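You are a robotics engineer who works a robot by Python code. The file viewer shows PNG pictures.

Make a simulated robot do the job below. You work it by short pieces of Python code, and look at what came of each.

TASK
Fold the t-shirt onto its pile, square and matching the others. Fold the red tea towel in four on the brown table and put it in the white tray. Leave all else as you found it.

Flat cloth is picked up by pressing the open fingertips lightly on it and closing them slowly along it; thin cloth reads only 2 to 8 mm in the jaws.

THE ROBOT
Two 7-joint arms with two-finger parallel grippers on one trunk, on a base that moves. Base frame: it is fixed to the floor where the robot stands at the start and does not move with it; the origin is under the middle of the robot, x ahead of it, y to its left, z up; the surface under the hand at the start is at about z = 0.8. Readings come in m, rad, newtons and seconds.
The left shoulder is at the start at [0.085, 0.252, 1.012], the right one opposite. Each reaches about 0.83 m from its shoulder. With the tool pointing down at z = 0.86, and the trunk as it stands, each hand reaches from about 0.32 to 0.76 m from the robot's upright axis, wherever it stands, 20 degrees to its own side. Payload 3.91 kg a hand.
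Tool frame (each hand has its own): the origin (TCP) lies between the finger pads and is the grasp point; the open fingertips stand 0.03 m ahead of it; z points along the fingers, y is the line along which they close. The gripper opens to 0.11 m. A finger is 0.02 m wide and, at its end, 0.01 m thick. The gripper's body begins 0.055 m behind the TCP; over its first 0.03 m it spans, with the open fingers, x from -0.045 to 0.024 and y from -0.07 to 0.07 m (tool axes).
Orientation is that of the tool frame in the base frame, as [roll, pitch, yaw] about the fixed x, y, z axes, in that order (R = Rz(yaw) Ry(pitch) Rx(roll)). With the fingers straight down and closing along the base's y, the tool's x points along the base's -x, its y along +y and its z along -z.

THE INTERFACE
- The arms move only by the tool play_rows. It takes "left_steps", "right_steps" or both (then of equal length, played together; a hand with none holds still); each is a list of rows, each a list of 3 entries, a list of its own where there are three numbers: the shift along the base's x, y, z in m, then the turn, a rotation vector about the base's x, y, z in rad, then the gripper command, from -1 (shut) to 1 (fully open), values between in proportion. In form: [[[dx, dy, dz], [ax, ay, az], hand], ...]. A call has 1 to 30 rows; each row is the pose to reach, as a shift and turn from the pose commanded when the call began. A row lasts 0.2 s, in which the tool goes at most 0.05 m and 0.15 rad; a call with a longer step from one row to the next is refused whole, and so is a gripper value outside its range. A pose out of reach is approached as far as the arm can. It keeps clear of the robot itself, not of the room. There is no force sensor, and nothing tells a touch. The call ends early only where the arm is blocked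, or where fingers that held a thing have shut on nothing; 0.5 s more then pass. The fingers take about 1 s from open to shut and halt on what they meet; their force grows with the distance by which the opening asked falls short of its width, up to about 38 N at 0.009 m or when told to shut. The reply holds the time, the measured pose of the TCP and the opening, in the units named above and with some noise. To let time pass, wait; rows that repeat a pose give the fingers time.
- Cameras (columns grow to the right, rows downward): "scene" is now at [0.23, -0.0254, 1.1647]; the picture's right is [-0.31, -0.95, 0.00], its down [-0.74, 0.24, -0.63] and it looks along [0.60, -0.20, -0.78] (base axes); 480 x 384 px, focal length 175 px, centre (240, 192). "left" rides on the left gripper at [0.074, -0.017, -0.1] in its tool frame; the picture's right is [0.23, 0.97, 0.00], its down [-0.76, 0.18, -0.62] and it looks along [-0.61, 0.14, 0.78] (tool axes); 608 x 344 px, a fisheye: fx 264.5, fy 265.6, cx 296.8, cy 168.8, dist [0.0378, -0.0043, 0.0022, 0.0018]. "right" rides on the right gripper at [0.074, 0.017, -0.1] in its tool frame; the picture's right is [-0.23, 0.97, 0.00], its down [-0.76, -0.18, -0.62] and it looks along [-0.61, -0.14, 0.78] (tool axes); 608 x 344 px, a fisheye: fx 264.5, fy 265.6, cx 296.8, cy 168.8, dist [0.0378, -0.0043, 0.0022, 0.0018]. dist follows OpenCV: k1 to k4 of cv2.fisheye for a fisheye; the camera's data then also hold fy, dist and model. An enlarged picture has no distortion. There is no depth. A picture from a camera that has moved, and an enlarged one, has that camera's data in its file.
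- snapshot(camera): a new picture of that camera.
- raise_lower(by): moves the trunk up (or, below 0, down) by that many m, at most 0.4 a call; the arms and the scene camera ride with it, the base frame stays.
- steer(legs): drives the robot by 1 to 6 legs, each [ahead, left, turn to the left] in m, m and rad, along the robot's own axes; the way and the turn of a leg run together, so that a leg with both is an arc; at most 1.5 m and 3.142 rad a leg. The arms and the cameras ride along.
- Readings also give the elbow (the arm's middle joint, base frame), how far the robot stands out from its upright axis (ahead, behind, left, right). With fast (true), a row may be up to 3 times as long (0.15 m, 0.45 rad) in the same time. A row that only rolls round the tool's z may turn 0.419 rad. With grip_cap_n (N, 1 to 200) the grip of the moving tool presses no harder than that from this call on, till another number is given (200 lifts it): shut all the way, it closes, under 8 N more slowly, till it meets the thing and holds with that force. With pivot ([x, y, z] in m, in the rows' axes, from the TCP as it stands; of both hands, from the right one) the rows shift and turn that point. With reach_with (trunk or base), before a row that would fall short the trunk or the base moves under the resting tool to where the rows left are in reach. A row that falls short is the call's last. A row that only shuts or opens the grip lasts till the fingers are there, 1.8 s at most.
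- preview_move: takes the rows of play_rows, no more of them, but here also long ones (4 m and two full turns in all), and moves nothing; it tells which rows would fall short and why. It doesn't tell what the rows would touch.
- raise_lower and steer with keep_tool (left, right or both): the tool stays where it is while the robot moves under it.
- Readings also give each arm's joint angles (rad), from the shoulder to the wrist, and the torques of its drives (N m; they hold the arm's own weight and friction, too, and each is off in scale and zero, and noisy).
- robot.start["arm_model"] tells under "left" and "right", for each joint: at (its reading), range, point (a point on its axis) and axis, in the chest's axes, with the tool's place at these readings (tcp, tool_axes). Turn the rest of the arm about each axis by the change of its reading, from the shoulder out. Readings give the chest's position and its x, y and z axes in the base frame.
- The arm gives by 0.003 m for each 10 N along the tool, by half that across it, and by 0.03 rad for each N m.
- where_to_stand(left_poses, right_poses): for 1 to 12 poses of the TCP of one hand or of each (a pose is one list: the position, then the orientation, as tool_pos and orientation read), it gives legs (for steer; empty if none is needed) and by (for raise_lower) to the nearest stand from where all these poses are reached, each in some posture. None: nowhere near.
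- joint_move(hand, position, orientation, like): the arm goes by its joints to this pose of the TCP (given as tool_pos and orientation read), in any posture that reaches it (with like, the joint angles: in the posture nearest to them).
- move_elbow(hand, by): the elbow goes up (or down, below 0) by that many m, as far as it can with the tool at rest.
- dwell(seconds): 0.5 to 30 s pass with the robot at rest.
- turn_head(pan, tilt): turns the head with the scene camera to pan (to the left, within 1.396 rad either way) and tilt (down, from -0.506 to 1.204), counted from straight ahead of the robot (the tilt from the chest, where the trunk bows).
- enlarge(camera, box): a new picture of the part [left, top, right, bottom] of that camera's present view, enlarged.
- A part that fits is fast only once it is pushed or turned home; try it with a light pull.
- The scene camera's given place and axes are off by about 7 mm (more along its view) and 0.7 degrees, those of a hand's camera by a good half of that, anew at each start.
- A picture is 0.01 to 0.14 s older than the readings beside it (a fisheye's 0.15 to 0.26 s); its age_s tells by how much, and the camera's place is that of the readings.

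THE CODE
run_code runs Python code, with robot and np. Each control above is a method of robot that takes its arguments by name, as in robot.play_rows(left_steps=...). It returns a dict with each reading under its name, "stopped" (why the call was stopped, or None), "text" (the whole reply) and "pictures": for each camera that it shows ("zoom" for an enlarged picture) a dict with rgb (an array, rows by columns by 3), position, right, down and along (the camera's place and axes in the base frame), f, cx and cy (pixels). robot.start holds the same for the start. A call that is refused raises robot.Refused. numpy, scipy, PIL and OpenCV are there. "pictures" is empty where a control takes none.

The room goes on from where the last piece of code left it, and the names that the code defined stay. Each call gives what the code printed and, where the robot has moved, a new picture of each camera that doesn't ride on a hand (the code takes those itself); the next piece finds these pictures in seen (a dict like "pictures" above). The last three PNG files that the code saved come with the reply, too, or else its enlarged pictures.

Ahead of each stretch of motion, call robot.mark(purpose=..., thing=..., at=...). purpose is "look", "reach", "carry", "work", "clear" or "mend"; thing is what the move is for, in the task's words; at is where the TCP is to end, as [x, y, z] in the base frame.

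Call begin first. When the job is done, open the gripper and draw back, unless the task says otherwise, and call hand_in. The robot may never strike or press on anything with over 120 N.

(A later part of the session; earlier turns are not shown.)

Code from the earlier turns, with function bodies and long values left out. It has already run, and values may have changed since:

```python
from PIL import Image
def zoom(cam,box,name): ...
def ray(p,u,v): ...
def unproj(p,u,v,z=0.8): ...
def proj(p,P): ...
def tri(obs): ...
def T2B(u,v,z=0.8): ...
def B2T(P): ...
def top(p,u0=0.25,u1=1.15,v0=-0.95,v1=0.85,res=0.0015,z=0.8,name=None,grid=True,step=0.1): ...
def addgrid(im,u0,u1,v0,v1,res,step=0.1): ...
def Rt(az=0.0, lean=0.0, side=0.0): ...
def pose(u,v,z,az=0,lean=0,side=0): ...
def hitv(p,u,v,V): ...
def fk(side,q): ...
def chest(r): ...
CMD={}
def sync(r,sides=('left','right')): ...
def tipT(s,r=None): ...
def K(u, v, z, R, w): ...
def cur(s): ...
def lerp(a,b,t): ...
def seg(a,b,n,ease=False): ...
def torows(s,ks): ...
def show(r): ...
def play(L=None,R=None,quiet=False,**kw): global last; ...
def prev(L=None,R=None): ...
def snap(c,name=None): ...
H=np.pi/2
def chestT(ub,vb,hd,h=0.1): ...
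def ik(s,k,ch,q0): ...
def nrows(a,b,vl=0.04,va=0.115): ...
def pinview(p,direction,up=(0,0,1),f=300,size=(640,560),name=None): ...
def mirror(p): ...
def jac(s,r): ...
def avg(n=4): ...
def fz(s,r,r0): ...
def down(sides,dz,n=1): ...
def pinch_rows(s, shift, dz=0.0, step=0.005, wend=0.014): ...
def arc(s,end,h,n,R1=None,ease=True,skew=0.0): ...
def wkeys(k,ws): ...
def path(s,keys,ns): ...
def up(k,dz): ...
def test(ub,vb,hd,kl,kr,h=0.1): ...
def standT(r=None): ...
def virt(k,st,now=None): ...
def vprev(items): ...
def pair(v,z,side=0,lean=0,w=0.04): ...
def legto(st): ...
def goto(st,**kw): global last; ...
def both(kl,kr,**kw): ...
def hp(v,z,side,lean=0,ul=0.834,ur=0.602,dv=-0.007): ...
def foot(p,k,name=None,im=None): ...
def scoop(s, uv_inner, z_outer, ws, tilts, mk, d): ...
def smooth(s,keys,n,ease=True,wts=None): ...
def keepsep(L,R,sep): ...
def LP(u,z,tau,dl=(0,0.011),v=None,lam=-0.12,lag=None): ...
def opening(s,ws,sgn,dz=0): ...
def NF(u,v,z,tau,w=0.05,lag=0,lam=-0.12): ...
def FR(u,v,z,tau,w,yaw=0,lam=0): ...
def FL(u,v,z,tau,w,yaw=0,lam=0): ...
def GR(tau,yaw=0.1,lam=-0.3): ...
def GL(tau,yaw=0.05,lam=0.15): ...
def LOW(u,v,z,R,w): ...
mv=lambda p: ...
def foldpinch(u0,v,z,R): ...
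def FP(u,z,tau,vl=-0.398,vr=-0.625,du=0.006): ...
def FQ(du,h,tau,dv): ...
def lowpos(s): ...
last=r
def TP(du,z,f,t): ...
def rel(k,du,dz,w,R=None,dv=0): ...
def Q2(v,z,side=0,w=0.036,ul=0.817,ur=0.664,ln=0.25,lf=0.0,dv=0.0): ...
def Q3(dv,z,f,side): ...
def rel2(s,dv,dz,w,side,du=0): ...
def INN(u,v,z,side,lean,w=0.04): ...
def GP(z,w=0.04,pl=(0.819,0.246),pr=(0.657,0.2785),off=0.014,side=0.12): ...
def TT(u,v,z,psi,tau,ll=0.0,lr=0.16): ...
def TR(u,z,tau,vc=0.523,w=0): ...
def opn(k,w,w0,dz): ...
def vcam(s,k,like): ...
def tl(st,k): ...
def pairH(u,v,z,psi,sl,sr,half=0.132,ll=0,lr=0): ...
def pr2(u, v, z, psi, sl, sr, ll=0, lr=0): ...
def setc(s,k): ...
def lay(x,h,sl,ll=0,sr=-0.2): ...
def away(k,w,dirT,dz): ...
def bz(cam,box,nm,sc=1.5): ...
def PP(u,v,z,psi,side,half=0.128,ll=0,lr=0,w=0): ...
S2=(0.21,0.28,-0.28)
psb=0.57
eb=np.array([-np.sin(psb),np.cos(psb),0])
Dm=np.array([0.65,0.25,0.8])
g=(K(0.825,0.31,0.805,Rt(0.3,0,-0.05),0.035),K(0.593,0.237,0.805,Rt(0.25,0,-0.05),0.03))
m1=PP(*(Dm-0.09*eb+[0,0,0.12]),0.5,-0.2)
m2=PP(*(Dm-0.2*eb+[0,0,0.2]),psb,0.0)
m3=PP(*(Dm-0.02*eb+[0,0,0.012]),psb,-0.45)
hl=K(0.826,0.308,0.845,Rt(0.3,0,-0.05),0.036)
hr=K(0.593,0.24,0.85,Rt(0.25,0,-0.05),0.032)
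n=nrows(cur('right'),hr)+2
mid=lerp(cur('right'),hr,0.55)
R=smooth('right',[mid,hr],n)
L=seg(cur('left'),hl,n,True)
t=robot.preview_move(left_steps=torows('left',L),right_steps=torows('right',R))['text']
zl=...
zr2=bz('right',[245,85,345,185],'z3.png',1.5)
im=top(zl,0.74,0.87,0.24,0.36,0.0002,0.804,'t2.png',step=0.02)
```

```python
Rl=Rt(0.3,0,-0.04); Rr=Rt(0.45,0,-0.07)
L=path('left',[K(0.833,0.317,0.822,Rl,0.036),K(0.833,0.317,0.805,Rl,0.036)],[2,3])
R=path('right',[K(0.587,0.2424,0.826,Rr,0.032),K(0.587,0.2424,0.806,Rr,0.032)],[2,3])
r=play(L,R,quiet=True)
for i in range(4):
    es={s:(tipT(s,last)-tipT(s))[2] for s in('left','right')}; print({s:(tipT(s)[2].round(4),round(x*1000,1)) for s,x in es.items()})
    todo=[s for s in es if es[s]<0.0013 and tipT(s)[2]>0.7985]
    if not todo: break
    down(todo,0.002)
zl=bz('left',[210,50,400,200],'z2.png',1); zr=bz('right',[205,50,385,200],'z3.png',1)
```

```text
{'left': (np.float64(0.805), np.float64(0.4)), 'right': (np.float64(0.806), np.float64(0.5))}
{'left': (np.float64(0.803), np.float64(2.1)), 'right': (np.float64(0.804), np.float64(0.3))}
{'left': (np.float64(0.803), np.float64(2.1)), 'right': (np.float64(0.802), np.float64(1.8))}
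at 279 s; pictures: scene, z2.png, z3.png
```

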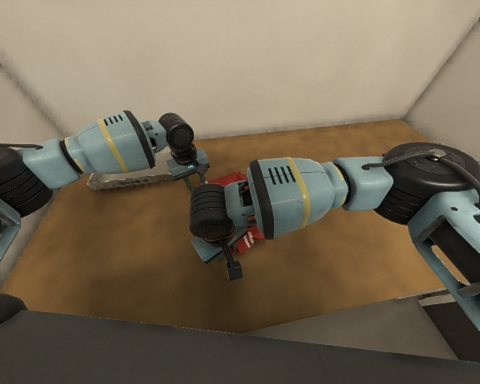

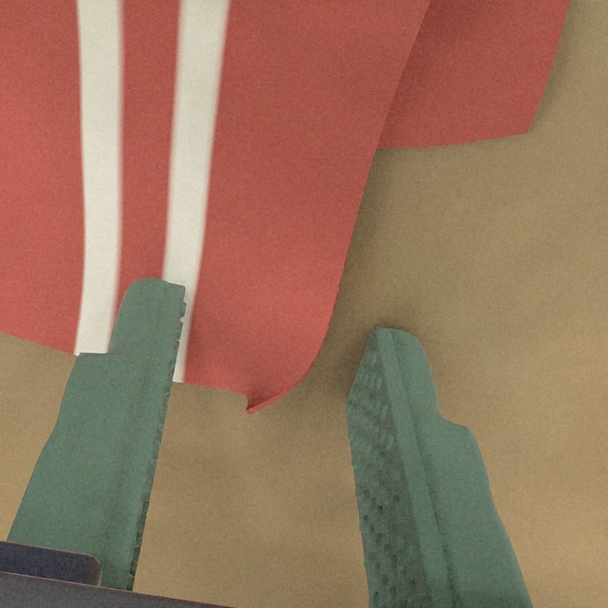

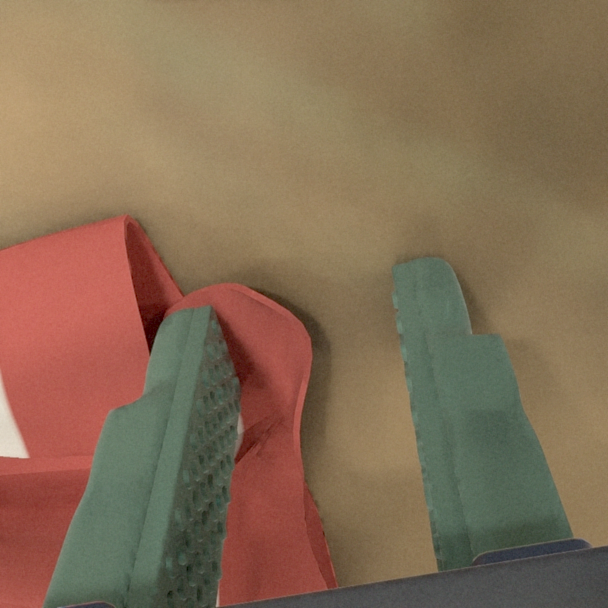

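```python
L=pinch_rows('left',(0.296,-0.955),dz=0.0005); R=pinch_rows('right',(0.435,-0.9),dz=0.0003)
while len(R)<len(L): R.append(R[-1])
while len(L)<len(R): L.append(L[-1])
r=play(L,R,quiet=True); print(last['left_grip_width'],last['right_grip_width'])
a=cur('left'); b=cur('right')
a2=dict(a,tip=a['tip']+T2B(-0.006,-0.008,0.04)); b2=dict(b,tip=b['tip']+T2B(-0.010,-0.012,0.04))
r=play(seg(a,a2,3,True),seg(b,b2,3,True))
print(np.linalg.norm(a2['tip']-b2['tip']))
pl=snap('left','a_left.png'); zr=bz('right',[130,20,385,200],'z3.png',1)
```

```text
0.0032 0.0018
t 282.6 stopped None base [0.2095 0.2828] -0.285 out [0.64, 0.3, 0.47, 0.32] chestz 1.108
  left tip [0.8311 0.295  0.8435] err [-0.3144  0.3583  0.0236] w 0.0018 elb [0.6745 0.5712 1.0759] 
     q [2.019, 0.571, -1.559, 1.436, 1.515, -1.494, 1.45] tq [19.65, -0.01, 7.54, -0.04, -0.02, 0.13, -0.03]
  right tip [0.582  0.2189 0.843 ] err [-0.6299  0.2277  0.6726] w 0.0018 elb [ 0.5299 -0.07    1.0991] 
     q [2.105, 0.082, -1.689, 1.88, 1.515, -1.517, 1.07] tq [16.63, 0.48, 8.48, -0.83, 0.17, -0.06, 0.52]
0.26012999990389424
at 283 s; pictures: scene, a_left.png, z3.png
```

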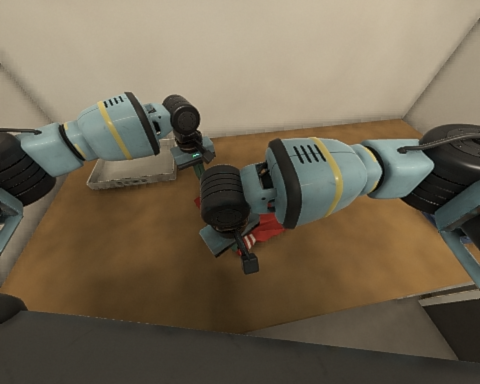

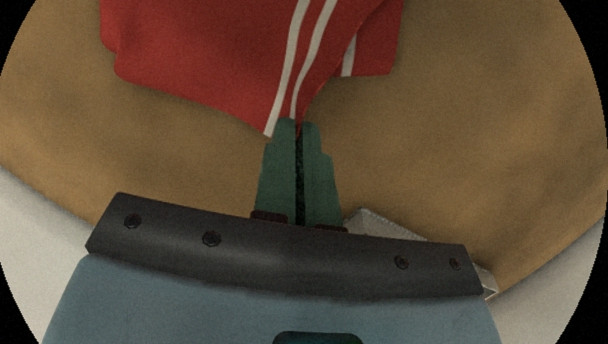

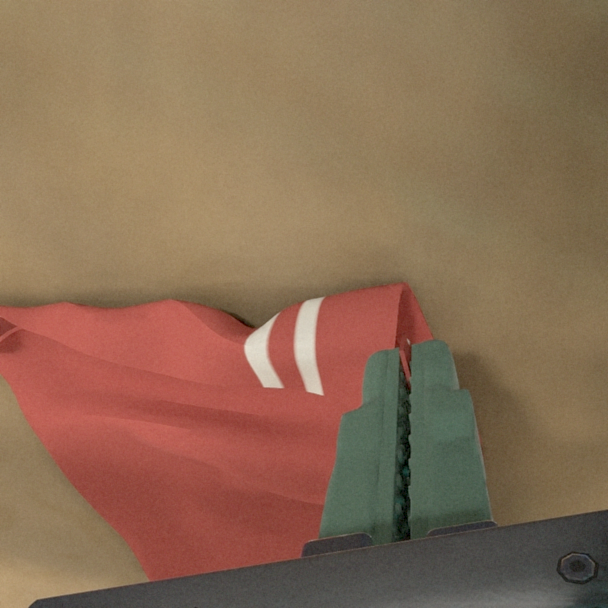

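```python
SP=0.256
def PR(u,v,z,psi,side,dl=-0.1,dr=0.0):  # (u,v): right tip
    c,s=np.cos(psi),np.sin(psi)
    return K(u+SP*c,v+SP*s,z,Rt(psi+dl,0,side),0),K(u,v,z,Rt(psi+dr,0,side),0)
ks=[PR(0.535,0.17,0.885,0.40,-0.12,-0.04,0.03),PR(0.54,0.10,0.94,0.50,-0.08,-0.03,0),PR(0.60,0.045,0.99,0.56,0.0,0,0),PR(0.632,0.015,1.0,0.57,0.05,0,0)]
L=smooth('left',[k[0] for k in ks],16,wts=[1,1,1,.6]); R=smooth('right',[k[1] for k in ks],16,wts=[1,1,1,.6])
print([round(np.linalg.norm(a['tip']-b['tip']),3) for a,b in zip(L,R)])
t=robot.preview_move(left_steps=torows('left',L),right_steps=torows('right',R))['text']; print(t)
if t.startswith('every row'):
    robot.mark(purpose='mend',thing='red tea towel',at=list(map(float,R[-1]['tip']+[0,0,0.03])))
    r=play(L,R)
    pl=snap('left','a_left.png'); pr=snap('right','a_right.png'); zs=bz('scene',[150,140,330,300],'z1.png',2)
```

```text
[np.float64(0.259), np.float64(0.258), np.float64(0.257), np.float64(0.257), np.float64(0.256), np.float64(0.256), np.float64(0.255), np.float64(0.255), np.float64(0.256), np.float64(0.257), np.float64(0.256), np.float64(0.256), np.float64(0.256), np.float64(0.256), np.float64(0.256), np.float64(0.256)]
every row is in reach
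t 286.2 stopped None base [0.2095 0.2828] -0.285 out [0.71, 0.3, 0.31, 0.48] chestz 1.1094
  left tip [0.8472 0.1533 0.9997] err [-0.3123  0.1457 -0.2711] w 0.0018 elb [0.6453 0.3666 1.162 ] 
     q [2.274, -0.058, -1.504, 0.574, 1.618, -1.798, 1.489] tq [22.46, 1.69, 3.64, -0.2, -0.14, 0.06, 0.12]
  right tip [0.631  0.0154 0.9998] err [-0.9717  0.3867 -0.1659] w 0.0018 elb [ 0.436  -0.219   1.1529] 
     q [2.264, 0.609, -1.431, 1.801, 1.81, -1.749, 0.38] tq [18.83, 0.64, 8.29, -1.63, 0.22, 0.11, 0.59]
at 287 s; pictures: scene, a_left.png, a_right.png, z1.png
```

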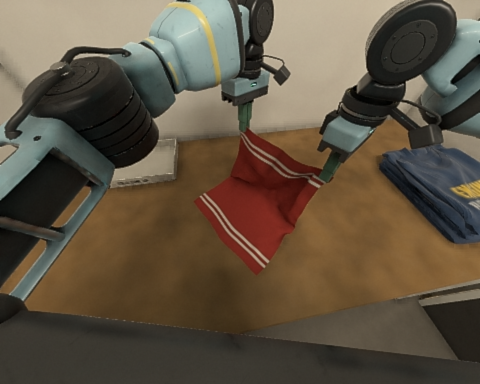

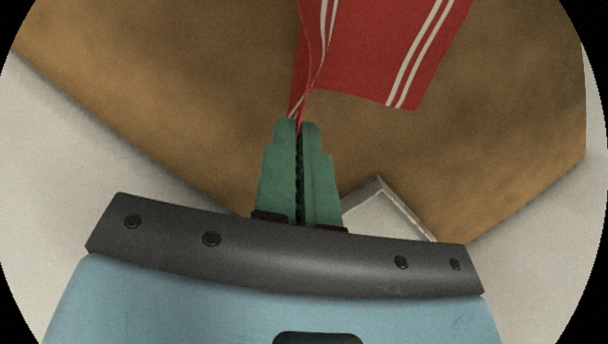

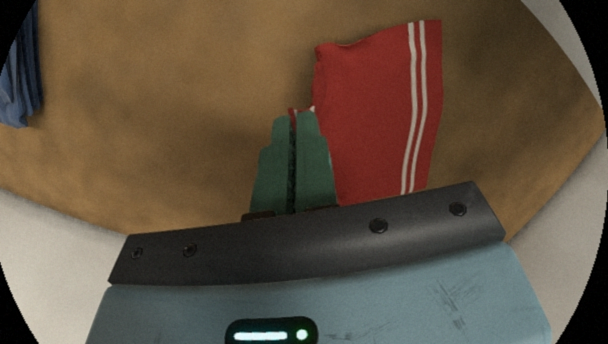

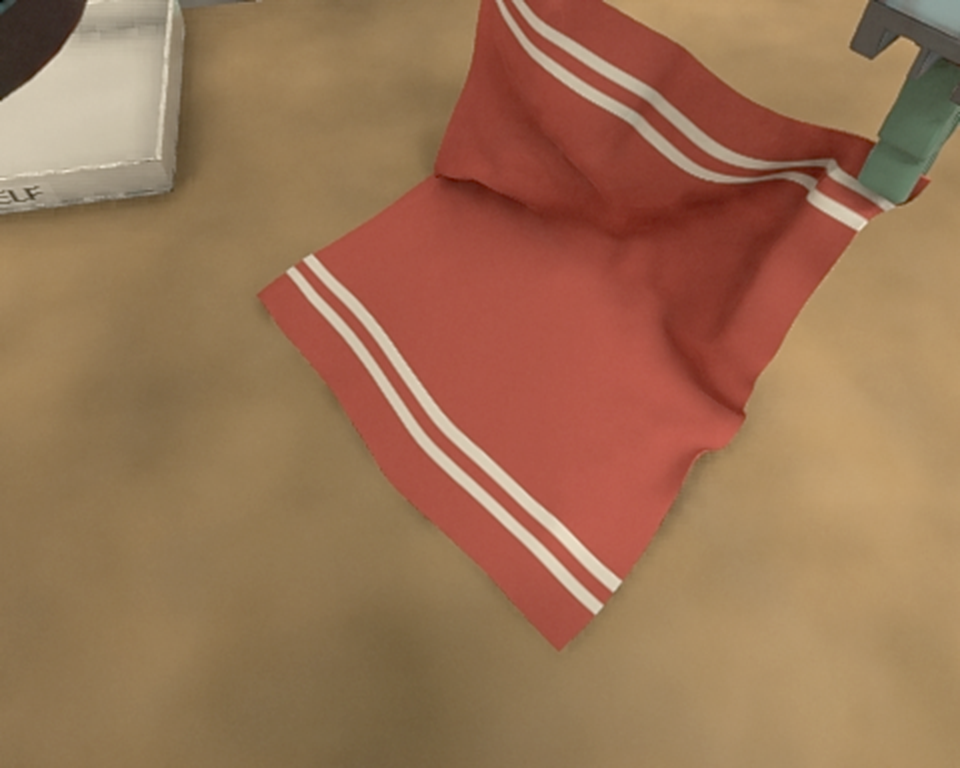

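```python
zr=bz('right',[290,5,460,135],'z3.png',1); zl=bz('left',[270,0,480,135],'z2.png',1)
im=top(zs,0.48,0.92,-0.02,0.38,0.0005,0.802,'t1.png',step=0.05)
for nm,(a,b) in {'D1':(257/2,296/2),'D2':(560/2,651/2),'Ffar':(437/2,176/2),'Fnear':(745/2,415/2)}.items(): print(nm,B2T(unproj(zs,a,b,0.802)).round(4))
```

```text
D1 [0.7544 0.3202 0.802 ]
D2 [0.5062 0.1739 0.802 ]
Ffar [0.8413 0.1865 0.802 ]
Fnear [0.6137 0.0338 0.802 ]
at 287 s; pictures: z3.png, z2.png, t1.png
```

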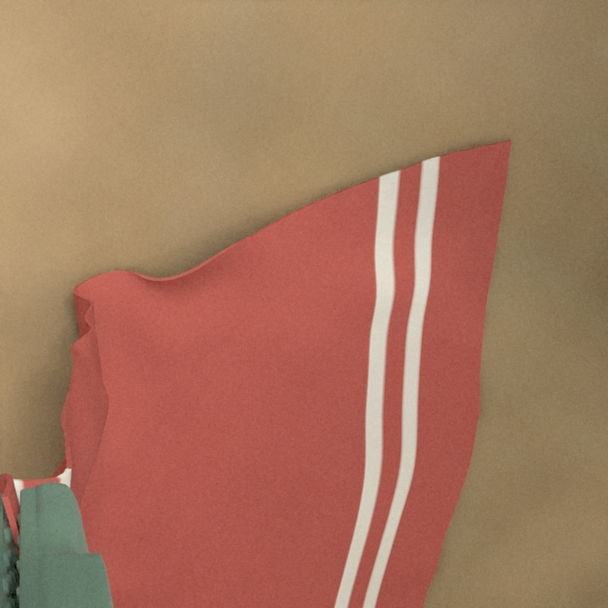

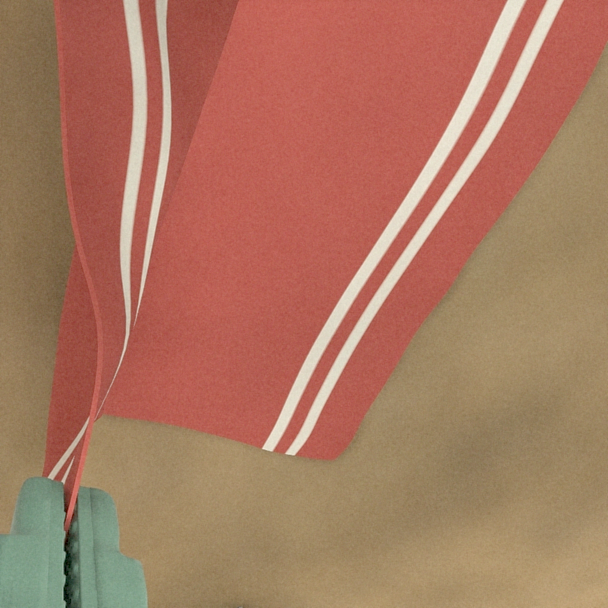

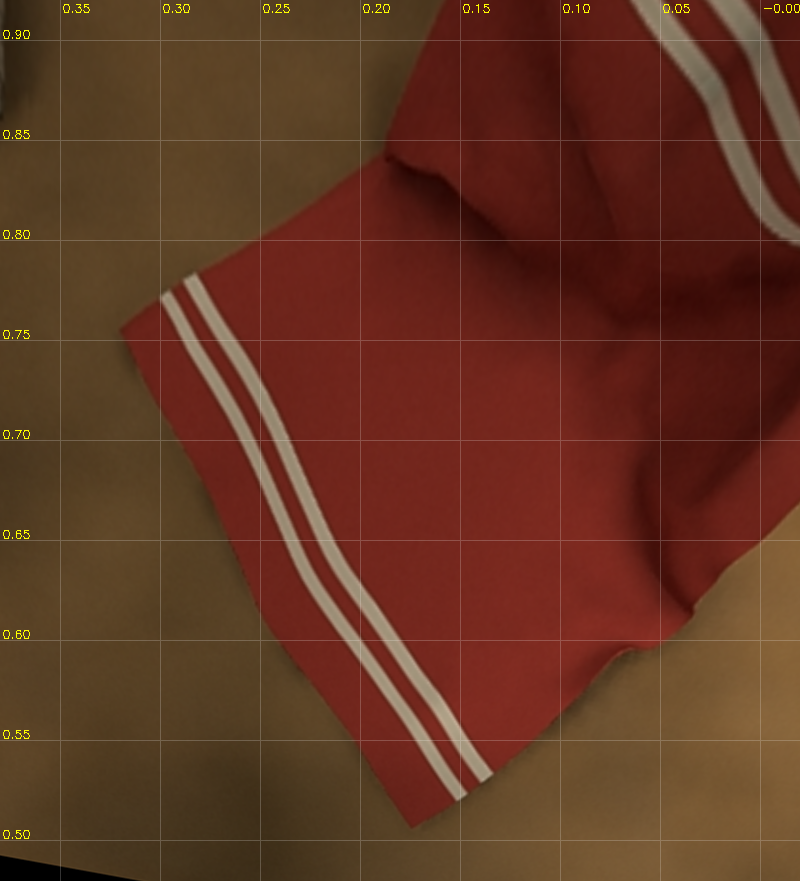

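```python
D2=B2T(unproj(zr,511,141,0.802)); D1=B2T(unproj(zl,345,458,0.803)); print(D1,D2,np.linalg.norm(D1-D2))
dd=(D1-D2); dd[2]=0; psi=np.arctan2(dd[1],dd[0]); d=dd/np.linalg.norm(dd); e=np.array([-d[1],d[0],0]); print(psi)
Cm=(D1+D2)/2; Cm[2]=0.8; Cm=Cm-0.002*d
def F1(x,h,side,half=0.130,dl=0.0):
    a=Cm+half*d+(x-dl)*e+[0,0,h]; b=Cm-half*d+(x+dl)*e+[0,0,h]
    return K(*a,Rt(psi,0,side),0),K(*b,Rt(psi,0,side),0)
ks=[F1(-0.205,0.172,0.03),F1(-0.16,0.138,-0.12),F1(-0.10,0.087,-0.3,dl=0.002),F1(-0.045,0.036,-0.42,dl=0.004)]
L=smooth('left',[k[0] for k in ks],15,wts=[.7,1,1.2,1.2]); R=smooth('right',[k[1] for k in ks],15,wts=[.7,1,1.2,1.2])
print([round(np.linalg.norm(a['tip']-b['tip']),3) for a,b in zip(L,R)])
qL=np.array(last['left_joint angles']); qR=np.array(last['right_joint angles']); st=standT(); test(*st,*ks[-1]); test(*st,*F1(-0.022,0.014,-0.42,dl=0.004))
t=robot.preview_move(left_steps=torows('left',L),right_steps=torows('right',R))['text']; print(t)
```

```text
[0.7731 0.347  0.803 ] [0.5146 0.1845 0.802 ] 0.3053548062991479
0.5613246185316598
[np.float64(0.257), np.float64(0.259), np.float64(0.26), np.float64(0.26), np.float64(0.26), np.float64(0.26), np.float64(0.26), np.float64(0.26), np.float64(0.26), np.float64(0.26), np.float64(0.26), np.float64(0.26), np.float64(0.26), np.float64(0.26), np.float64(0.26)]
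   left [ 1.84  0.86 -1.47  1.94  1.24 -1.15  1.95] 0.0 0.0 elbow [0.64 0.66 1.05]
   right [ 2.05  0.07 -1.77  2.08  1.28 -1.81  1.17] 0.0 0.0 elbow [ 0.53 -0.07  1.09]
   left [ 1.8   0.92 -1.5   1.99  1.19 -1.1   1.96] 0.0 0.0 elbow [0.63 0.68 1.04]
   right [ 1.99  0.   -1.8   2.06  1.24 -1.81  1.22] 0.0 0.0 elbow [ 0.53 -0.05  1.07]
every row is in reach
at 287 s; pictures: scene
```

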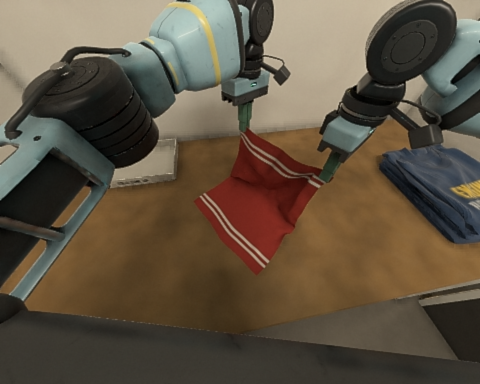

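```python
D1=np.array([0.767,0.336,0.8]); D2[2]=0.8
dd=(D1-D2); psi=np.arctan2(dd[1],dd[0]); d=dd/np.linalg.norm(dd); e=np.array([-d[1],d[0],0]); Cm=(D1+D2)/2-0.002*d
ks=[F1(-0.205,0.172,0.03),F1(-0.16,0.138,-0.12),F1(-0.10,0.087,-0.3,dl=0.002),F1(-0.047,0.038,-0.42,dl=0.004)]
L=smooth('left',[k[0] for k in ks],15,wts=[.7,1,1.2,1.2]); R=smooth('right',[k[1] for k in ks],15,wts=[.7,1,1.2,1.2])
t=robot.preview_move(left_steps=torows('left',L),right_steps=torows('right',R))['text']; print(t)
if t.startswith('every row'):
    robot.mark(purpose='work',thing='red tea towel',at=list(map(float,R[-1]['tip']+[0,0,0.03])))
    r=play(L,R)
    pl=snap('left'); pr=snap('right'); zl=bz('left',[120,0,480,200],'z2.png',1.4); zr=bz('right',[100,0,460,210],'z3.png',1.4)
```

```text
every row is in reach
t 290.5 stopped None base [0.2095 0.2828] -0.285 out [0.57, 0.3, 0.54, 0.32] chestz 1.1094
  left tip [0.7762 0.2823 0.8385] err [-0.6124 -0.067   0.478 ] w 0.0018 elb [0.6438 0.6538 1.0609] 
     q [1.934, 0.833, -1.555, 1.932, 1.279, -1.124, 1.962] tq [16.42, 0.67, 7.55, 0.67, -0.09, 0.38, -0.03]
  right tip [0.5491 0.156  0.8384] err [-0.6587  0.5624  0.3905] w 0.0018 elb [ 0.5306 -0.0653  1.1161] 
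     q [2.162, 0.065, -1.82, 2.114, 1.36, -1.719, 1.232] tq [15.89, 1.56, 7.65, -0.52, 0.13, -0.42, 0.5]
at 291 s; pictures: scene, z2.png, z3.png
```

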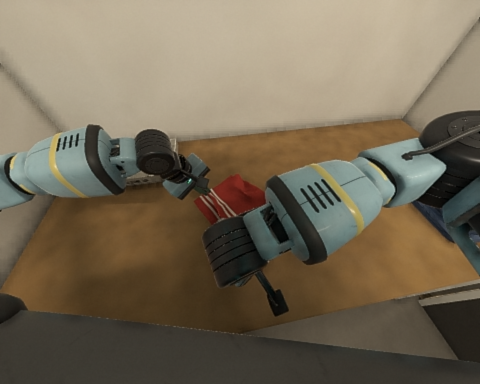

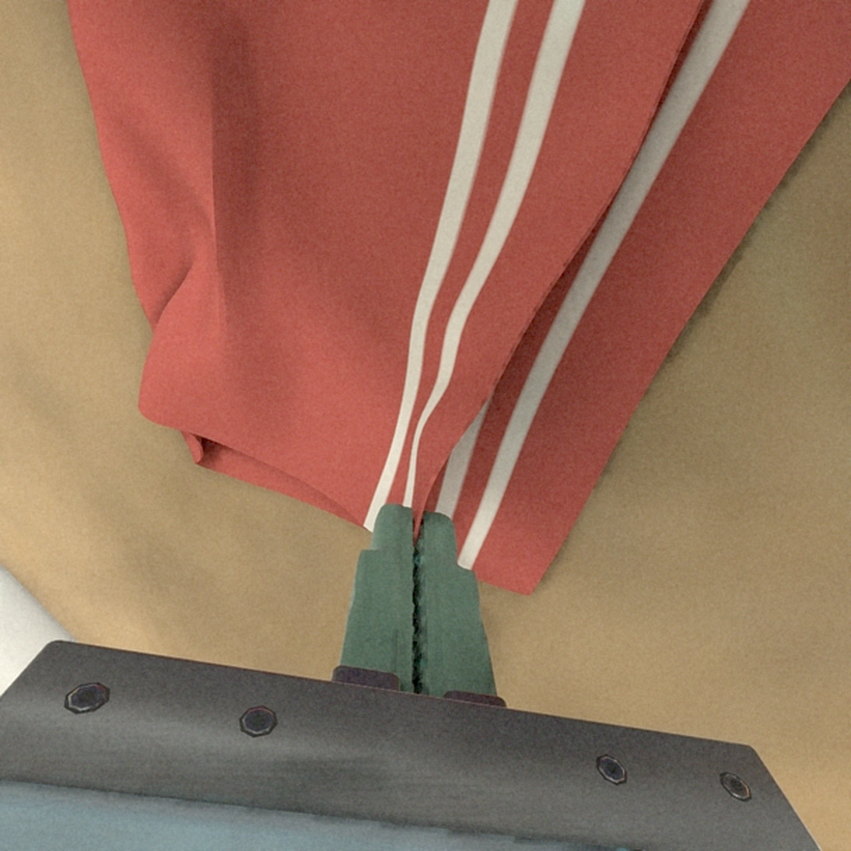

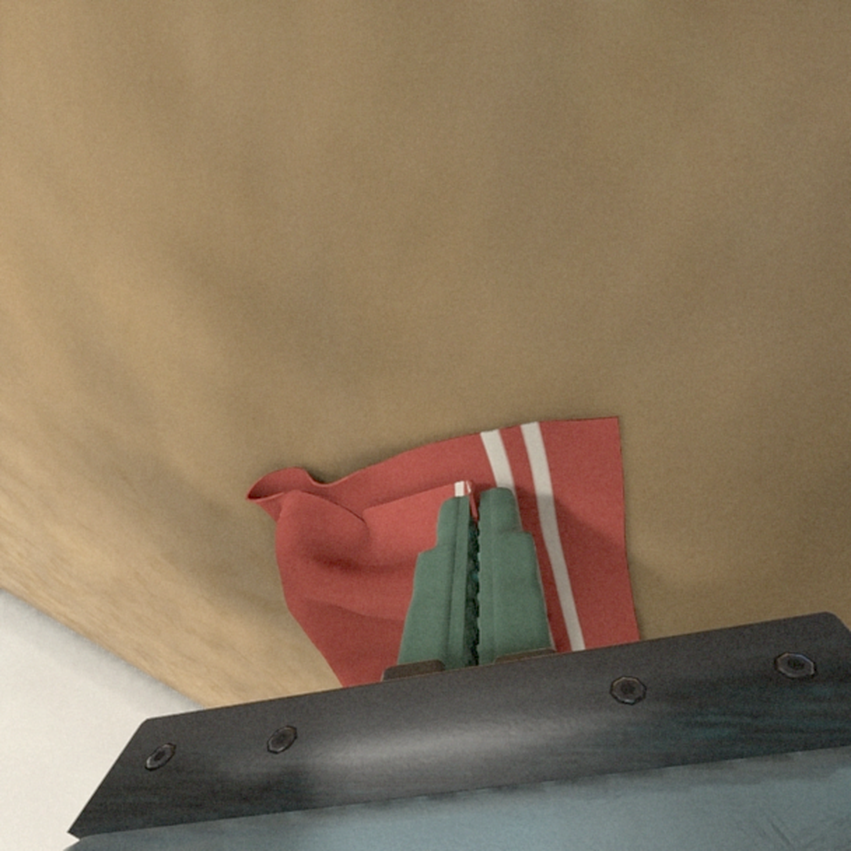

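```python
D1n=B2T(unproj(zl,531/1.4,595/1.4,0.803)); D2n=B2T(unproj(zr,619/1.4,417/1.4,0.802))
print(D1n,D2n,np.linalg.norm(D1n-D2n))
for nm,z,pt,zz in [('left side edge',zl,(470,569),0.803),('left fold bottom',zl,(197,465),0.805),('left fold top',zl,(140,412),0.825),('right side edge',zr,(485,432),0.802),('right fold',zr,(248,497),0.812)]:
    p=B2T(unproj(z,pt[0]/1.4,pt[1]/1.4,zz)); o=D1n if z is zl else D2n; print(nm,p.round(3),((p-o)@d).round(3),((p-o)@e).round(3))
for s,o in(('left',D1n),('right',D2n)):
    p=tipT(s,last); print(s,((p-o)@d).round(4),((p-o)@e).round(4))
zl2=bz('left',[260,90,350,170],'z2.png',1); zr2=bz('right',[255,70,345,160],'z3.png',1); zs=bz('scene',[185,165,285,245],'z1.png',2)
```

```text
[0.7777 0.3354 0.803 ] [0.5153 0.1807 0.802 ] 0.30455418892079733
left side edge [0.792 0.313 0.803] 0.0 -0.027
left fold bottom [0.87  0.196 0.805] 0.008 -0.167
left fold top [0.852 0.175 0.825] -0.019 -0.175
right side edge [0.542 0.14  0.802] 0.002 -0.049
right fold [0.633 0.031 0.812] 0.024 -0.188
left -0.0286 -0.0447
right 0.0162 -0.0386
at 291 s; pictures: z2.png, z3.png, z1.png
```

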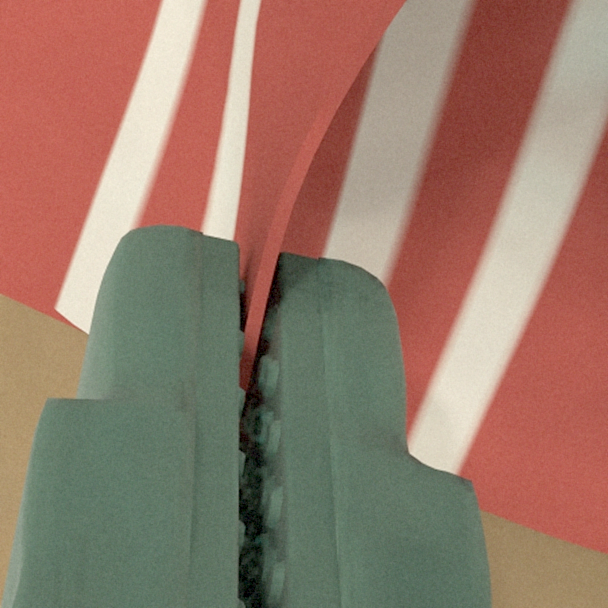

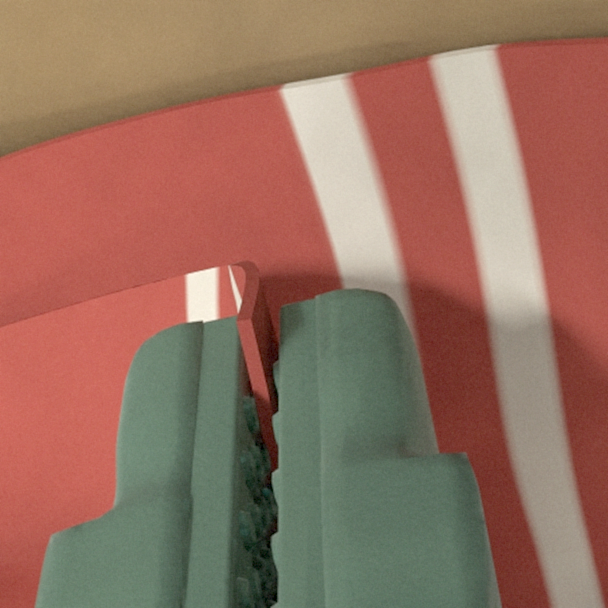

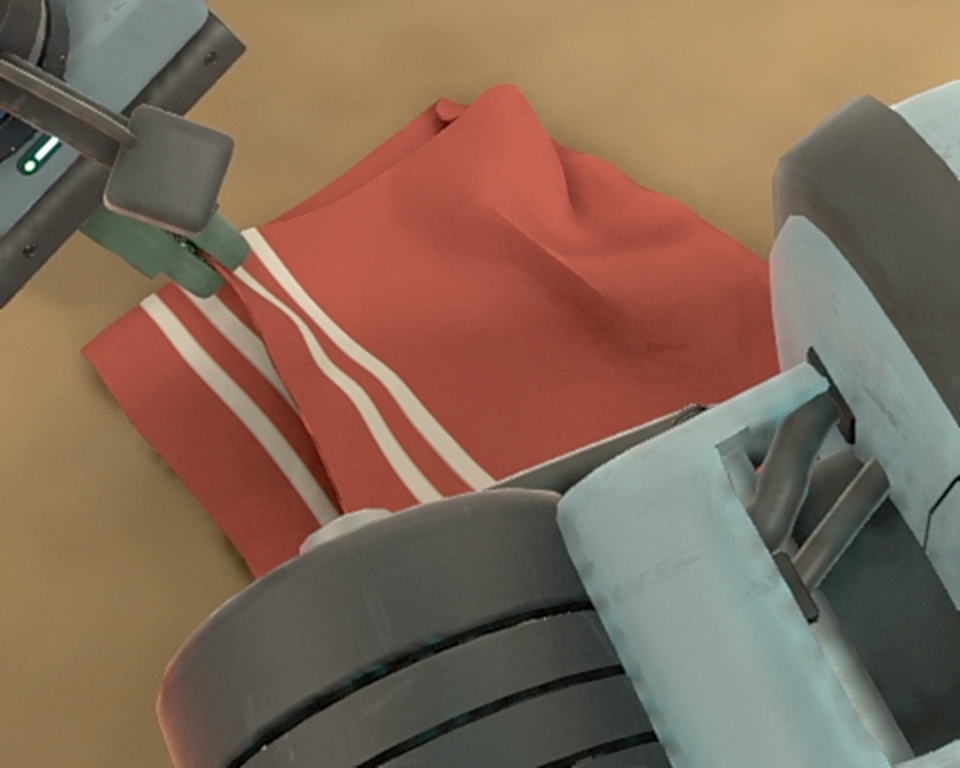

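```python
D1n[2]=0.8; D2n[2]=0.8
Rf=Rt(psi,0,-0.42)
a=K(*(D1n-0.017*d-0.025*e+[0,0,0.015]),Rf,0); b=K(*(D2n+0.013*d-0.018*e+[0,0,0.014]),Rf,0)
L=seg(cur('left'),a,4,True); R=seg(cur('right'),b,4,True)
r=play(L,R)
zl=bz('left',[120,0,480,200],'z2.png',1.2); zr=bz('right',[100,0,460,210],'z3.png',1.2); zs=bz('scene',[185,165,285,245],'z1.png',2)
```

```text
t 291.8 stopped None base [0.2095 0.2828] -0.285 out [0.56, 0.3, 0.56, 0.31] chestz 1.1095
  left tip [0.7759 0.3052 0.8152] err [-0.1353  0.0472  0.1537] w 0.0018 elb [0.6327 0.6721 1.0519] 
     q [1.883, 0.892, -1.567, 1.946, 1.25, -1.079, 1.925] tq [14.9, 1.03, 7.48, 0.74, -0.21, 0.53, -0.04]
  right tip [0.5353 0.1721 0.8144] err [-0.4483  0.0985  0.4151] w 0.0018 elb [ 0.5352 -0.0449  1.097 ] 
     q [2.11, 0.002, -1.861, 2.1, 1.319, -1.716, 1.299] tq [14.57, 0.68, 7.32, 0.15, 0.09, -0.43, 0.58]
at 292 s; pictures: scene, z2.png, z3.png, z1.png
```

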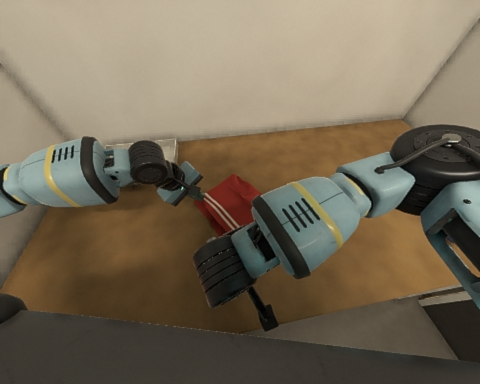

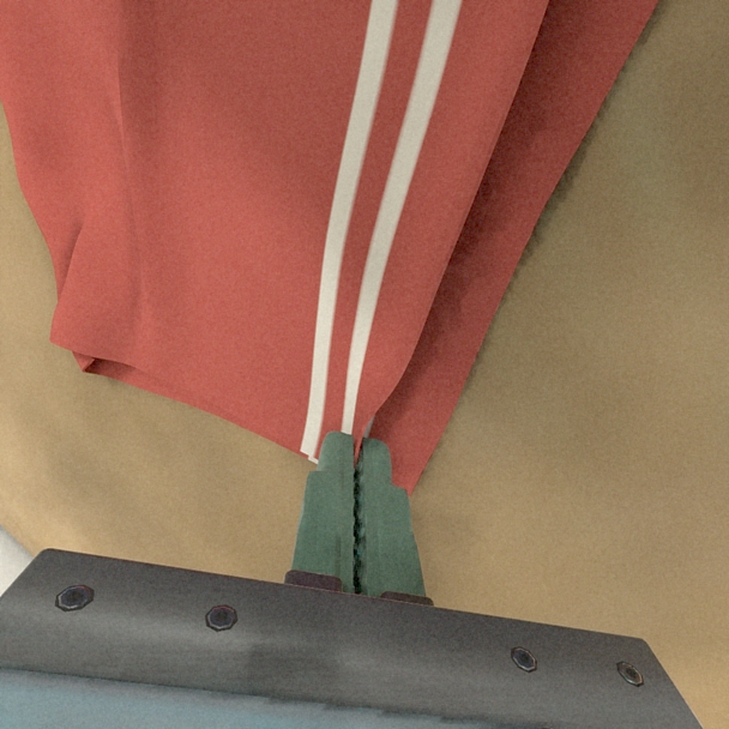

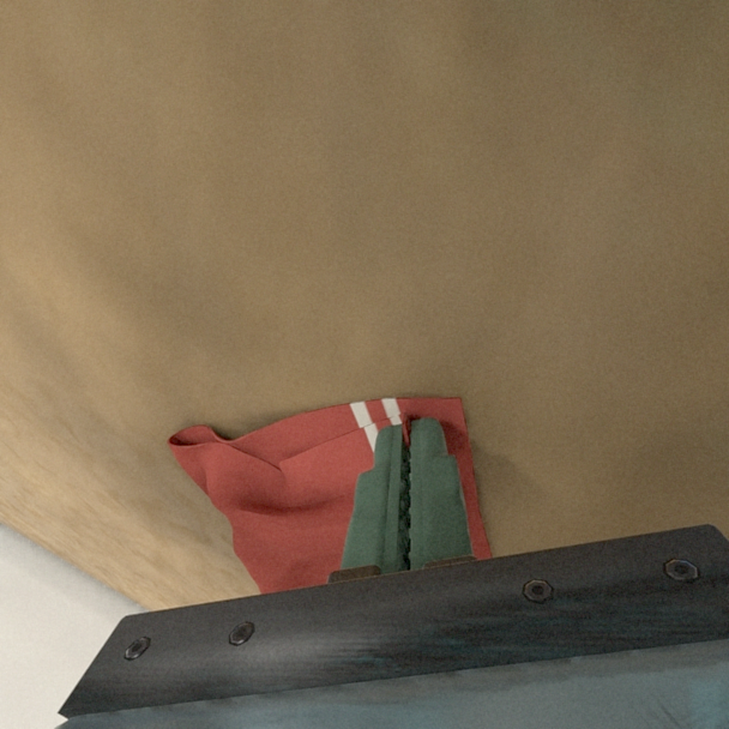

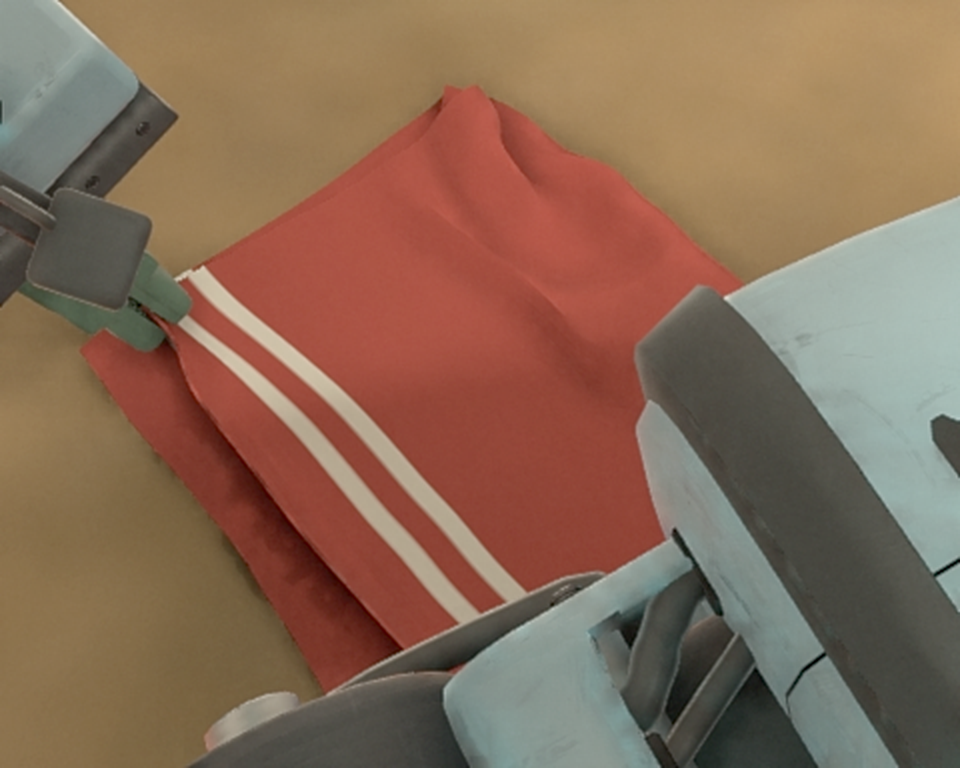

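```python
l0=cur('left'); r0=cur('right'); eB=T2B(*e)
l1=dict(l0,tip=l0['tip']+0.008*eB+[0,0,0.006],w=0.026); r1=dict(r0,tip=r0['tip']+0.008*eB+[0,0,0.006],w=0.026)
l2=dict(l1,tip=l1['tip']+0.016*eB+[0,0,0.038],R=Rt(psi-0.05,0,-0.33)); r2=dict(r1,tip=r1['tip']+0.014*eB+[0,0,0.038],R=Rt(psi+0.05,0,-0.33))
l3=K(0.735,0.30,0.93,Rt(-0.6,0.1,0.0),0.045); r3=K(0.56,-0.03,0.93,Rt(1.6,0.1,0.0),0.045)
L=seg(dict(l0,w=0.006),l1,3)+[l1]; R=seg(dict(r0,w=0.006),r1,3)+[r1]
sv=dict(CMD); setc('left',l1); setc('right',r1)
L+=smooth('left',[l2,l3],17,wts=[1,4]); R+=smooth('right',[r2,r3],17,wts=[1,4]); CMD.update(sv)
qL=np.array(last['left_joint angles']); qR=np.array(last['right_joint angles']); test(*st,l2,r2); test(*st,l3,r3)
t=robot.preview_move(left_steps=torows('left',L),right_steps=torows('right',R))['text']; print(t)
if t.startswith('every row'):
    robot.mark(purpose='clear',thing='red tea towel',at=list(map(float,l3['tip']+[0,0,0.03])))
    r=play(L,R)
    zs=bz('scene',[185,165,325,285],'z1.png',2); im=top(zs,0.48,0.92,-0.02,0.38,0.0005,0.804,'t1.png',step=0.05)
```

```text
left [ 1.96  0.93 -1.54  1.98  1.39 -1.22  1.85] 0.0 0.0 elbow [0.63 0.68 1.08]
   right [ 2.14  0.02 -1.74  2.13  1.42 -1.71  1.24] 0.0 0.0 elbow [ 0.53 -0.05  1.12]
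   left [ 2.16  0.71 -1.53  1.91  1.58 -1.57  0.89] 0.0 0.0 elbow [0.66 0.62 1.13]
   right [ 2.12  0.92 -1.47  2.12  1.72 -1.59 -0.67] 0.0 0.0 elbow [ 0.35 -0.28  1.12]
every row is in reach
t 296.8 stopped None base [0.2095 0.2828] -0.285 out [0.54, 0.3, 0.51, 0.56] chestz 1.1093
  left tip [0.7349 0.2994 0.9299] err [-0.0804 -0.6095 -0.0589] w 0.0437 elb [0.6623 0.6145 1.1248] 
     q [2.178, 0.705, -1.531, 1.908, 1.59, -1.581, 0.883] tq [16.69, -0.02, 7.26, -0.75, -0.07, 0.13, 0.07]
  right tip [ 0.5594 -0.0298  0.9305] err [-0.6058  0.2261  0.459 ] w 0.0462 elb [ 0.3548 -0.2795  1.1122] 
     q [2.133, 0.922, -1.457, 2.129, 1.735, -1.602, -0.665] tq [15.69, 0.32, 8.11, -1.76, 0.18, -0.01, 0.66]
at 297 s; pictures: scene, z1.png, t1.png
```

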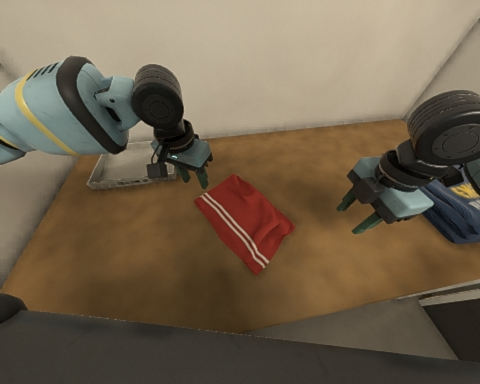

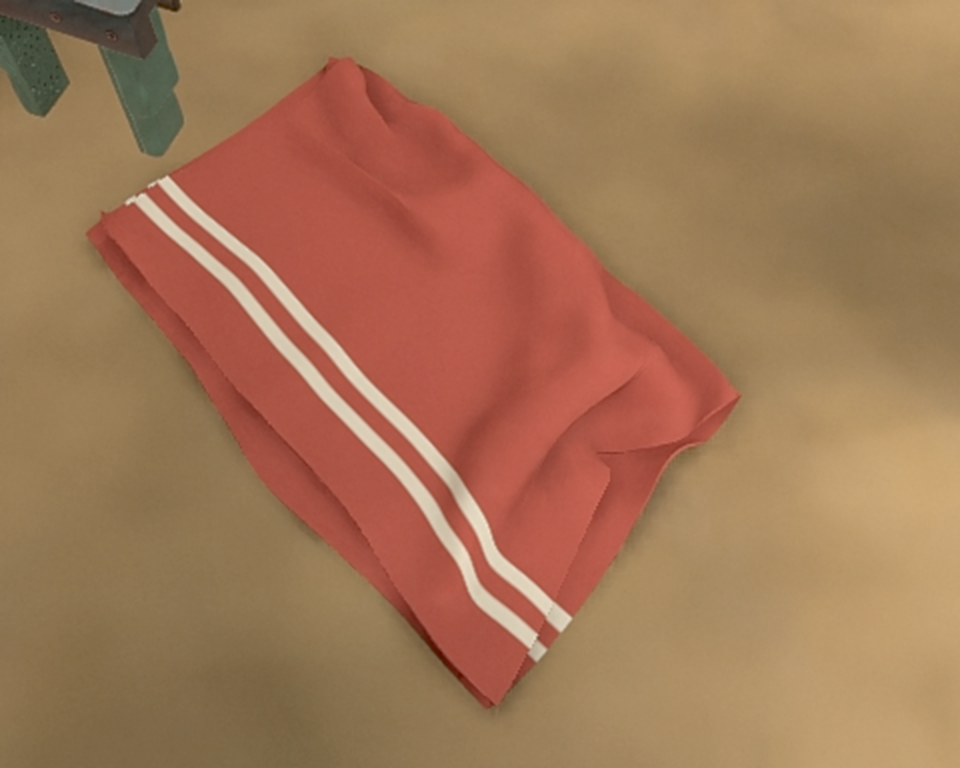

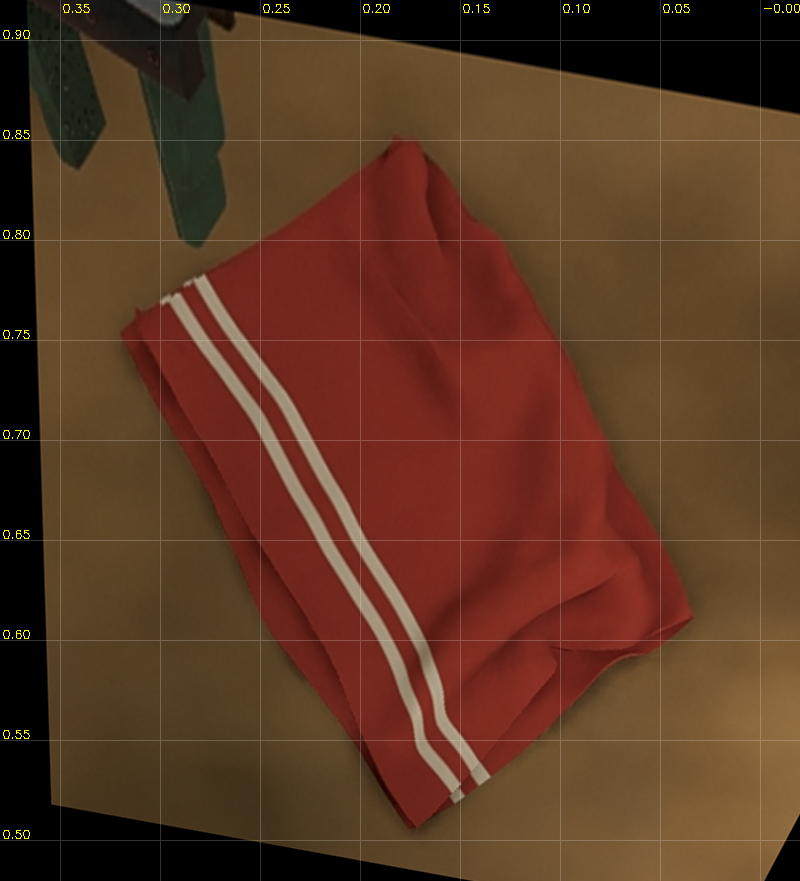

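```python
qL=np.array(last['left_joint angles']); qR=np.array(last['right_joint angles'])
psi=0.57; d=np.array([np.cos(psi),np.sin(psi),0]); e=np.array([-np.sin(psi),np.cos(psi),0])
N0=np.array([0.571,0.114,0.8])   # middle of near edge (hand frames)
def F2(x,h,tau,half=0.074,ln=0.1,w=0):   # x along d from near edge; tau>0: fingers point along +d
    return K(*(N0+x*d+half*e+[0,0,h]),Rt(psi-H,-ln*-1*1.0,tau),w),K(*(N0+x*d-half*e+[0,0,h]),Rt(psi+H,ln,-tau),w)
a,b=F2(0.02,0.005,0.1); print([B2T(a['R'][:,i]).round(2) for i in range(3)],[B2T(b['R'][:,i]).round(2) for i in range(3)])
for S3 in [(0.22,0.12,0.2),(0.22,0.14,0.1),(0.23,0.10,0.2)]:
    it=[F2(0.01,0.06,0.07,w=0.04),F2(0.01,0.005,0.07,w=0.04),F2(0.14,0.13,0),F2(0.27,0.018,-0.4)]
    print(S3); vprev([(S3,*x) for x in it])
    for x in (it[1],it[3]): test(*S3,*x)
```

```text
[array([-0.53,  0.84, -0.1 ]), array([0.84, 0.54, 0.1 ]), array([ 0.14, -0.03, -0.99])] [array([ 0.55, -0.83, -0.1 ]), array([-0.84, -0.54, -0.1 ]), array([ 0.03,  0.14, -0.99])]
(0.22, 0.12, 0.2)
right hand would fall short: row 4 (row 4: the arm is stretched; short by 0.027 m and 0.052 rad; no clear posture reaches the last pose from here; it does with the base 0.1 m ahead and 0.0 to the left; it does with the tool turned by [-0.14, -0.506, -0.052] rad about the base axes; with reach_with the robot looks for a place from which the rows are in reach)
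   left [ 1.96  0.24 -1.75  2.2   1.23 -1.45  0.79] 0.0 0.0 elbow [0.55 0.5  1.06]
   right [ 1.86  0.8  -1.62  2.27  1.3  -1.39 -0.46] 0.0 0.0 elbow [ 0.62 -0.28  1.05]
   left [ 1.87  0.3  -1.44  1.04  1.77 -1.62 -0.46] 0.0 0.0 elbow [0.54 0.51 1.04]
   right [ 1.95 -0.23 -1.56  0.19  1.62 -1.76 -1.49] 0.02 0.091 elbow [0.63 0.05 1.07]
(0.22, 0.14, 0.1)
right hand would fall short: row 4 (row 4: the arm is stretched; short by 0.041 m and 0.087 rad; no clear posture reaches the last pose from here; it does with the base 0.1 m ahead and 0.0 to the left and the trunk moved by -0.15; it does with the tool turned by [-0.087, -0.506, -0.052] rad about the base axes; with reach_with the robot looks for a place from which the rows are in reach)
   left [ 1.95  0.27 -1.75  2.24  1.22 -1.47  0.89] 0.0 0.0 elbow [0.58 0.49 1.06]
   right [ 1.88  0.73 -1.62  2.21  1.32 -1.39 -0.55] 0.0 0.0 elbow [ 0.6  -0.28  1.05]
   left [ 1.86  0.46 -1.44  1.21  1.78 -1.57 -0.34] 0.0 0.0 elbow [0.56 0.55 1.04]
   right [ 1.96 -0.3  -1.57  0.19  1.61 -1.72 -1.52] 0.028 0.132 elbow [0.61 0.05 1.07]
(0.23, 0.1, 0.2)
right hand would fall short: row 4 (row 4: the arm is stretched; short by 0.029 m and 0.07 rad; no clear posture reaches the last pose from here; it does with the base 0.1 m ahead and 0.0 to the left; it does with the tool turned by [-0.14, -0.506, -0.052] rad about the base axes; with reach_with the robot looks for a place from which the rows are in reach)
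   left [ 1.96  0.31 -1.76  2.27  1.21 -1.46  0.79] 0.0 0.0 elbow [0.55 0.5  1.06]
   right [ 1.86  0.73 -1.62  2.27  1.29 -1.41 -0.39] 0.0 0.0 elbow [ 0.64 -0.28  1.04]
   left [ 1.87  0.37 -1.44  1.1   1.77 -1.61 -0.46] 0.0 0.0 elbow [0.54 0.51 1.04]
   right [ 1.95 -0.26 -1.56  0.19  1.63 -1.75 -1.46] 0.02 0.096 elbow [0.63 0.04 1.07]
at 297 s; pictures: scene
```

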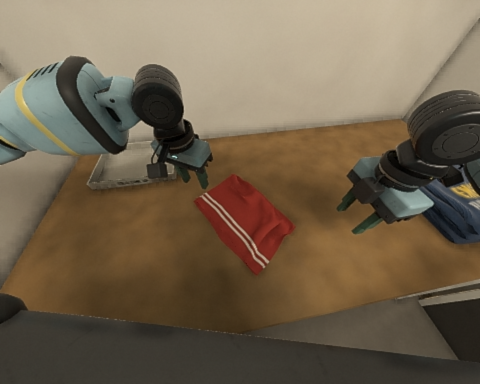

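```python
for S3 in [(0.245,0.13,0.25),(0.25,0.12,0.33),(0.24,0.15,0.28)]:
    it=[F2(0.01,0.06,0.07,w=0.04),F2(0.005,0.005,0.07,w=0.04),F2(0.14,0.13,0),F2(0.275,0.018,-0.35)]
    print(S3); vprev([(S3,*x) for x in it])
    for x in (it[1],it[3]): test(*S3,*x)
```

```text
(0.245, 0.13, 0.25)
every row is in reach
   left [ 1.95  0.14 -1.76  2.22  1.22 -1.47  0.85] 0.0 0.0 elbow [0.57 0.49 1.06]
   right [ 1.83  0.91 -1.63  2.43  1.25 -1.4  -0.36] 0.0 0.0 elbow [ 0.65 -0.28  1.05]
   left [ 1.88  0.29 -1.47  1.15  1.74 -1.57 -0.38] 0.0 0.0 elbow [0.55 0.54 1.04]
   right [ 1.95 -0.03 -1.58  0.52  1.69 -1.77 -1.31] 0.0 0.0 elbow [0.68 0.02 1.06]
(0.25, 0.12, 0.33)
right hand would fall short: row 1, 2 (row 1: joint 4 at its end (1 is at the shoulder); short by 0.005 m and 0.0 rad; another posture of the arm reaches the last pose; with reach_with the robot looks for a place from which the rows are in reach)
   left [ 1.96  0.11 -1.76  2.19  1.23 -1.46  0.79] 0.0 0.0 elbow [0.55 0.49 1.06]
   right [ 1.81  0.97 -1.63  2.49  1.21 -1.41 -0.28] 0.0 0.0 elbow [ 0.67 -0.27  1.05]
   left [ 1.89  0.18 -1.47  1.04  1.73 -1.59 -0.45] 0.0 0.0 elbow [0.53 0.51 1.04]
   right [ 1.95  0.16 -1.57  0.79  1.72 -1.74 -1.16] 0.0 0.0 elbow [ 0.72 -0.01  1.06]
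(0.24, 0.15, 0.28)
every row is in reach
   left [ 1.96  0.05 -1.76  2.14  1.24 -1.46  0.83] 0.0 0.0 elbow [0.56 0.49 1.06]
   right [ 1.83  1.03 -1.64  2.46  1.24 -1.38 -0.41] 0.0 0.0 elbow [ 0.64 -0.28  1.05]
   left [ 1.88  0.18 -1.47  1.06  1.73 -1.57 -0.4 ] 0.0 0.0 elbow [0.54 0.53 1.04]
   right [ 1.95  0.12 -1.58  0.71  1.7  -1.76 -1.24] 0.0 0.0 elbow [0.7  0.01 1.06]
at 297 s; pictures: scene
```

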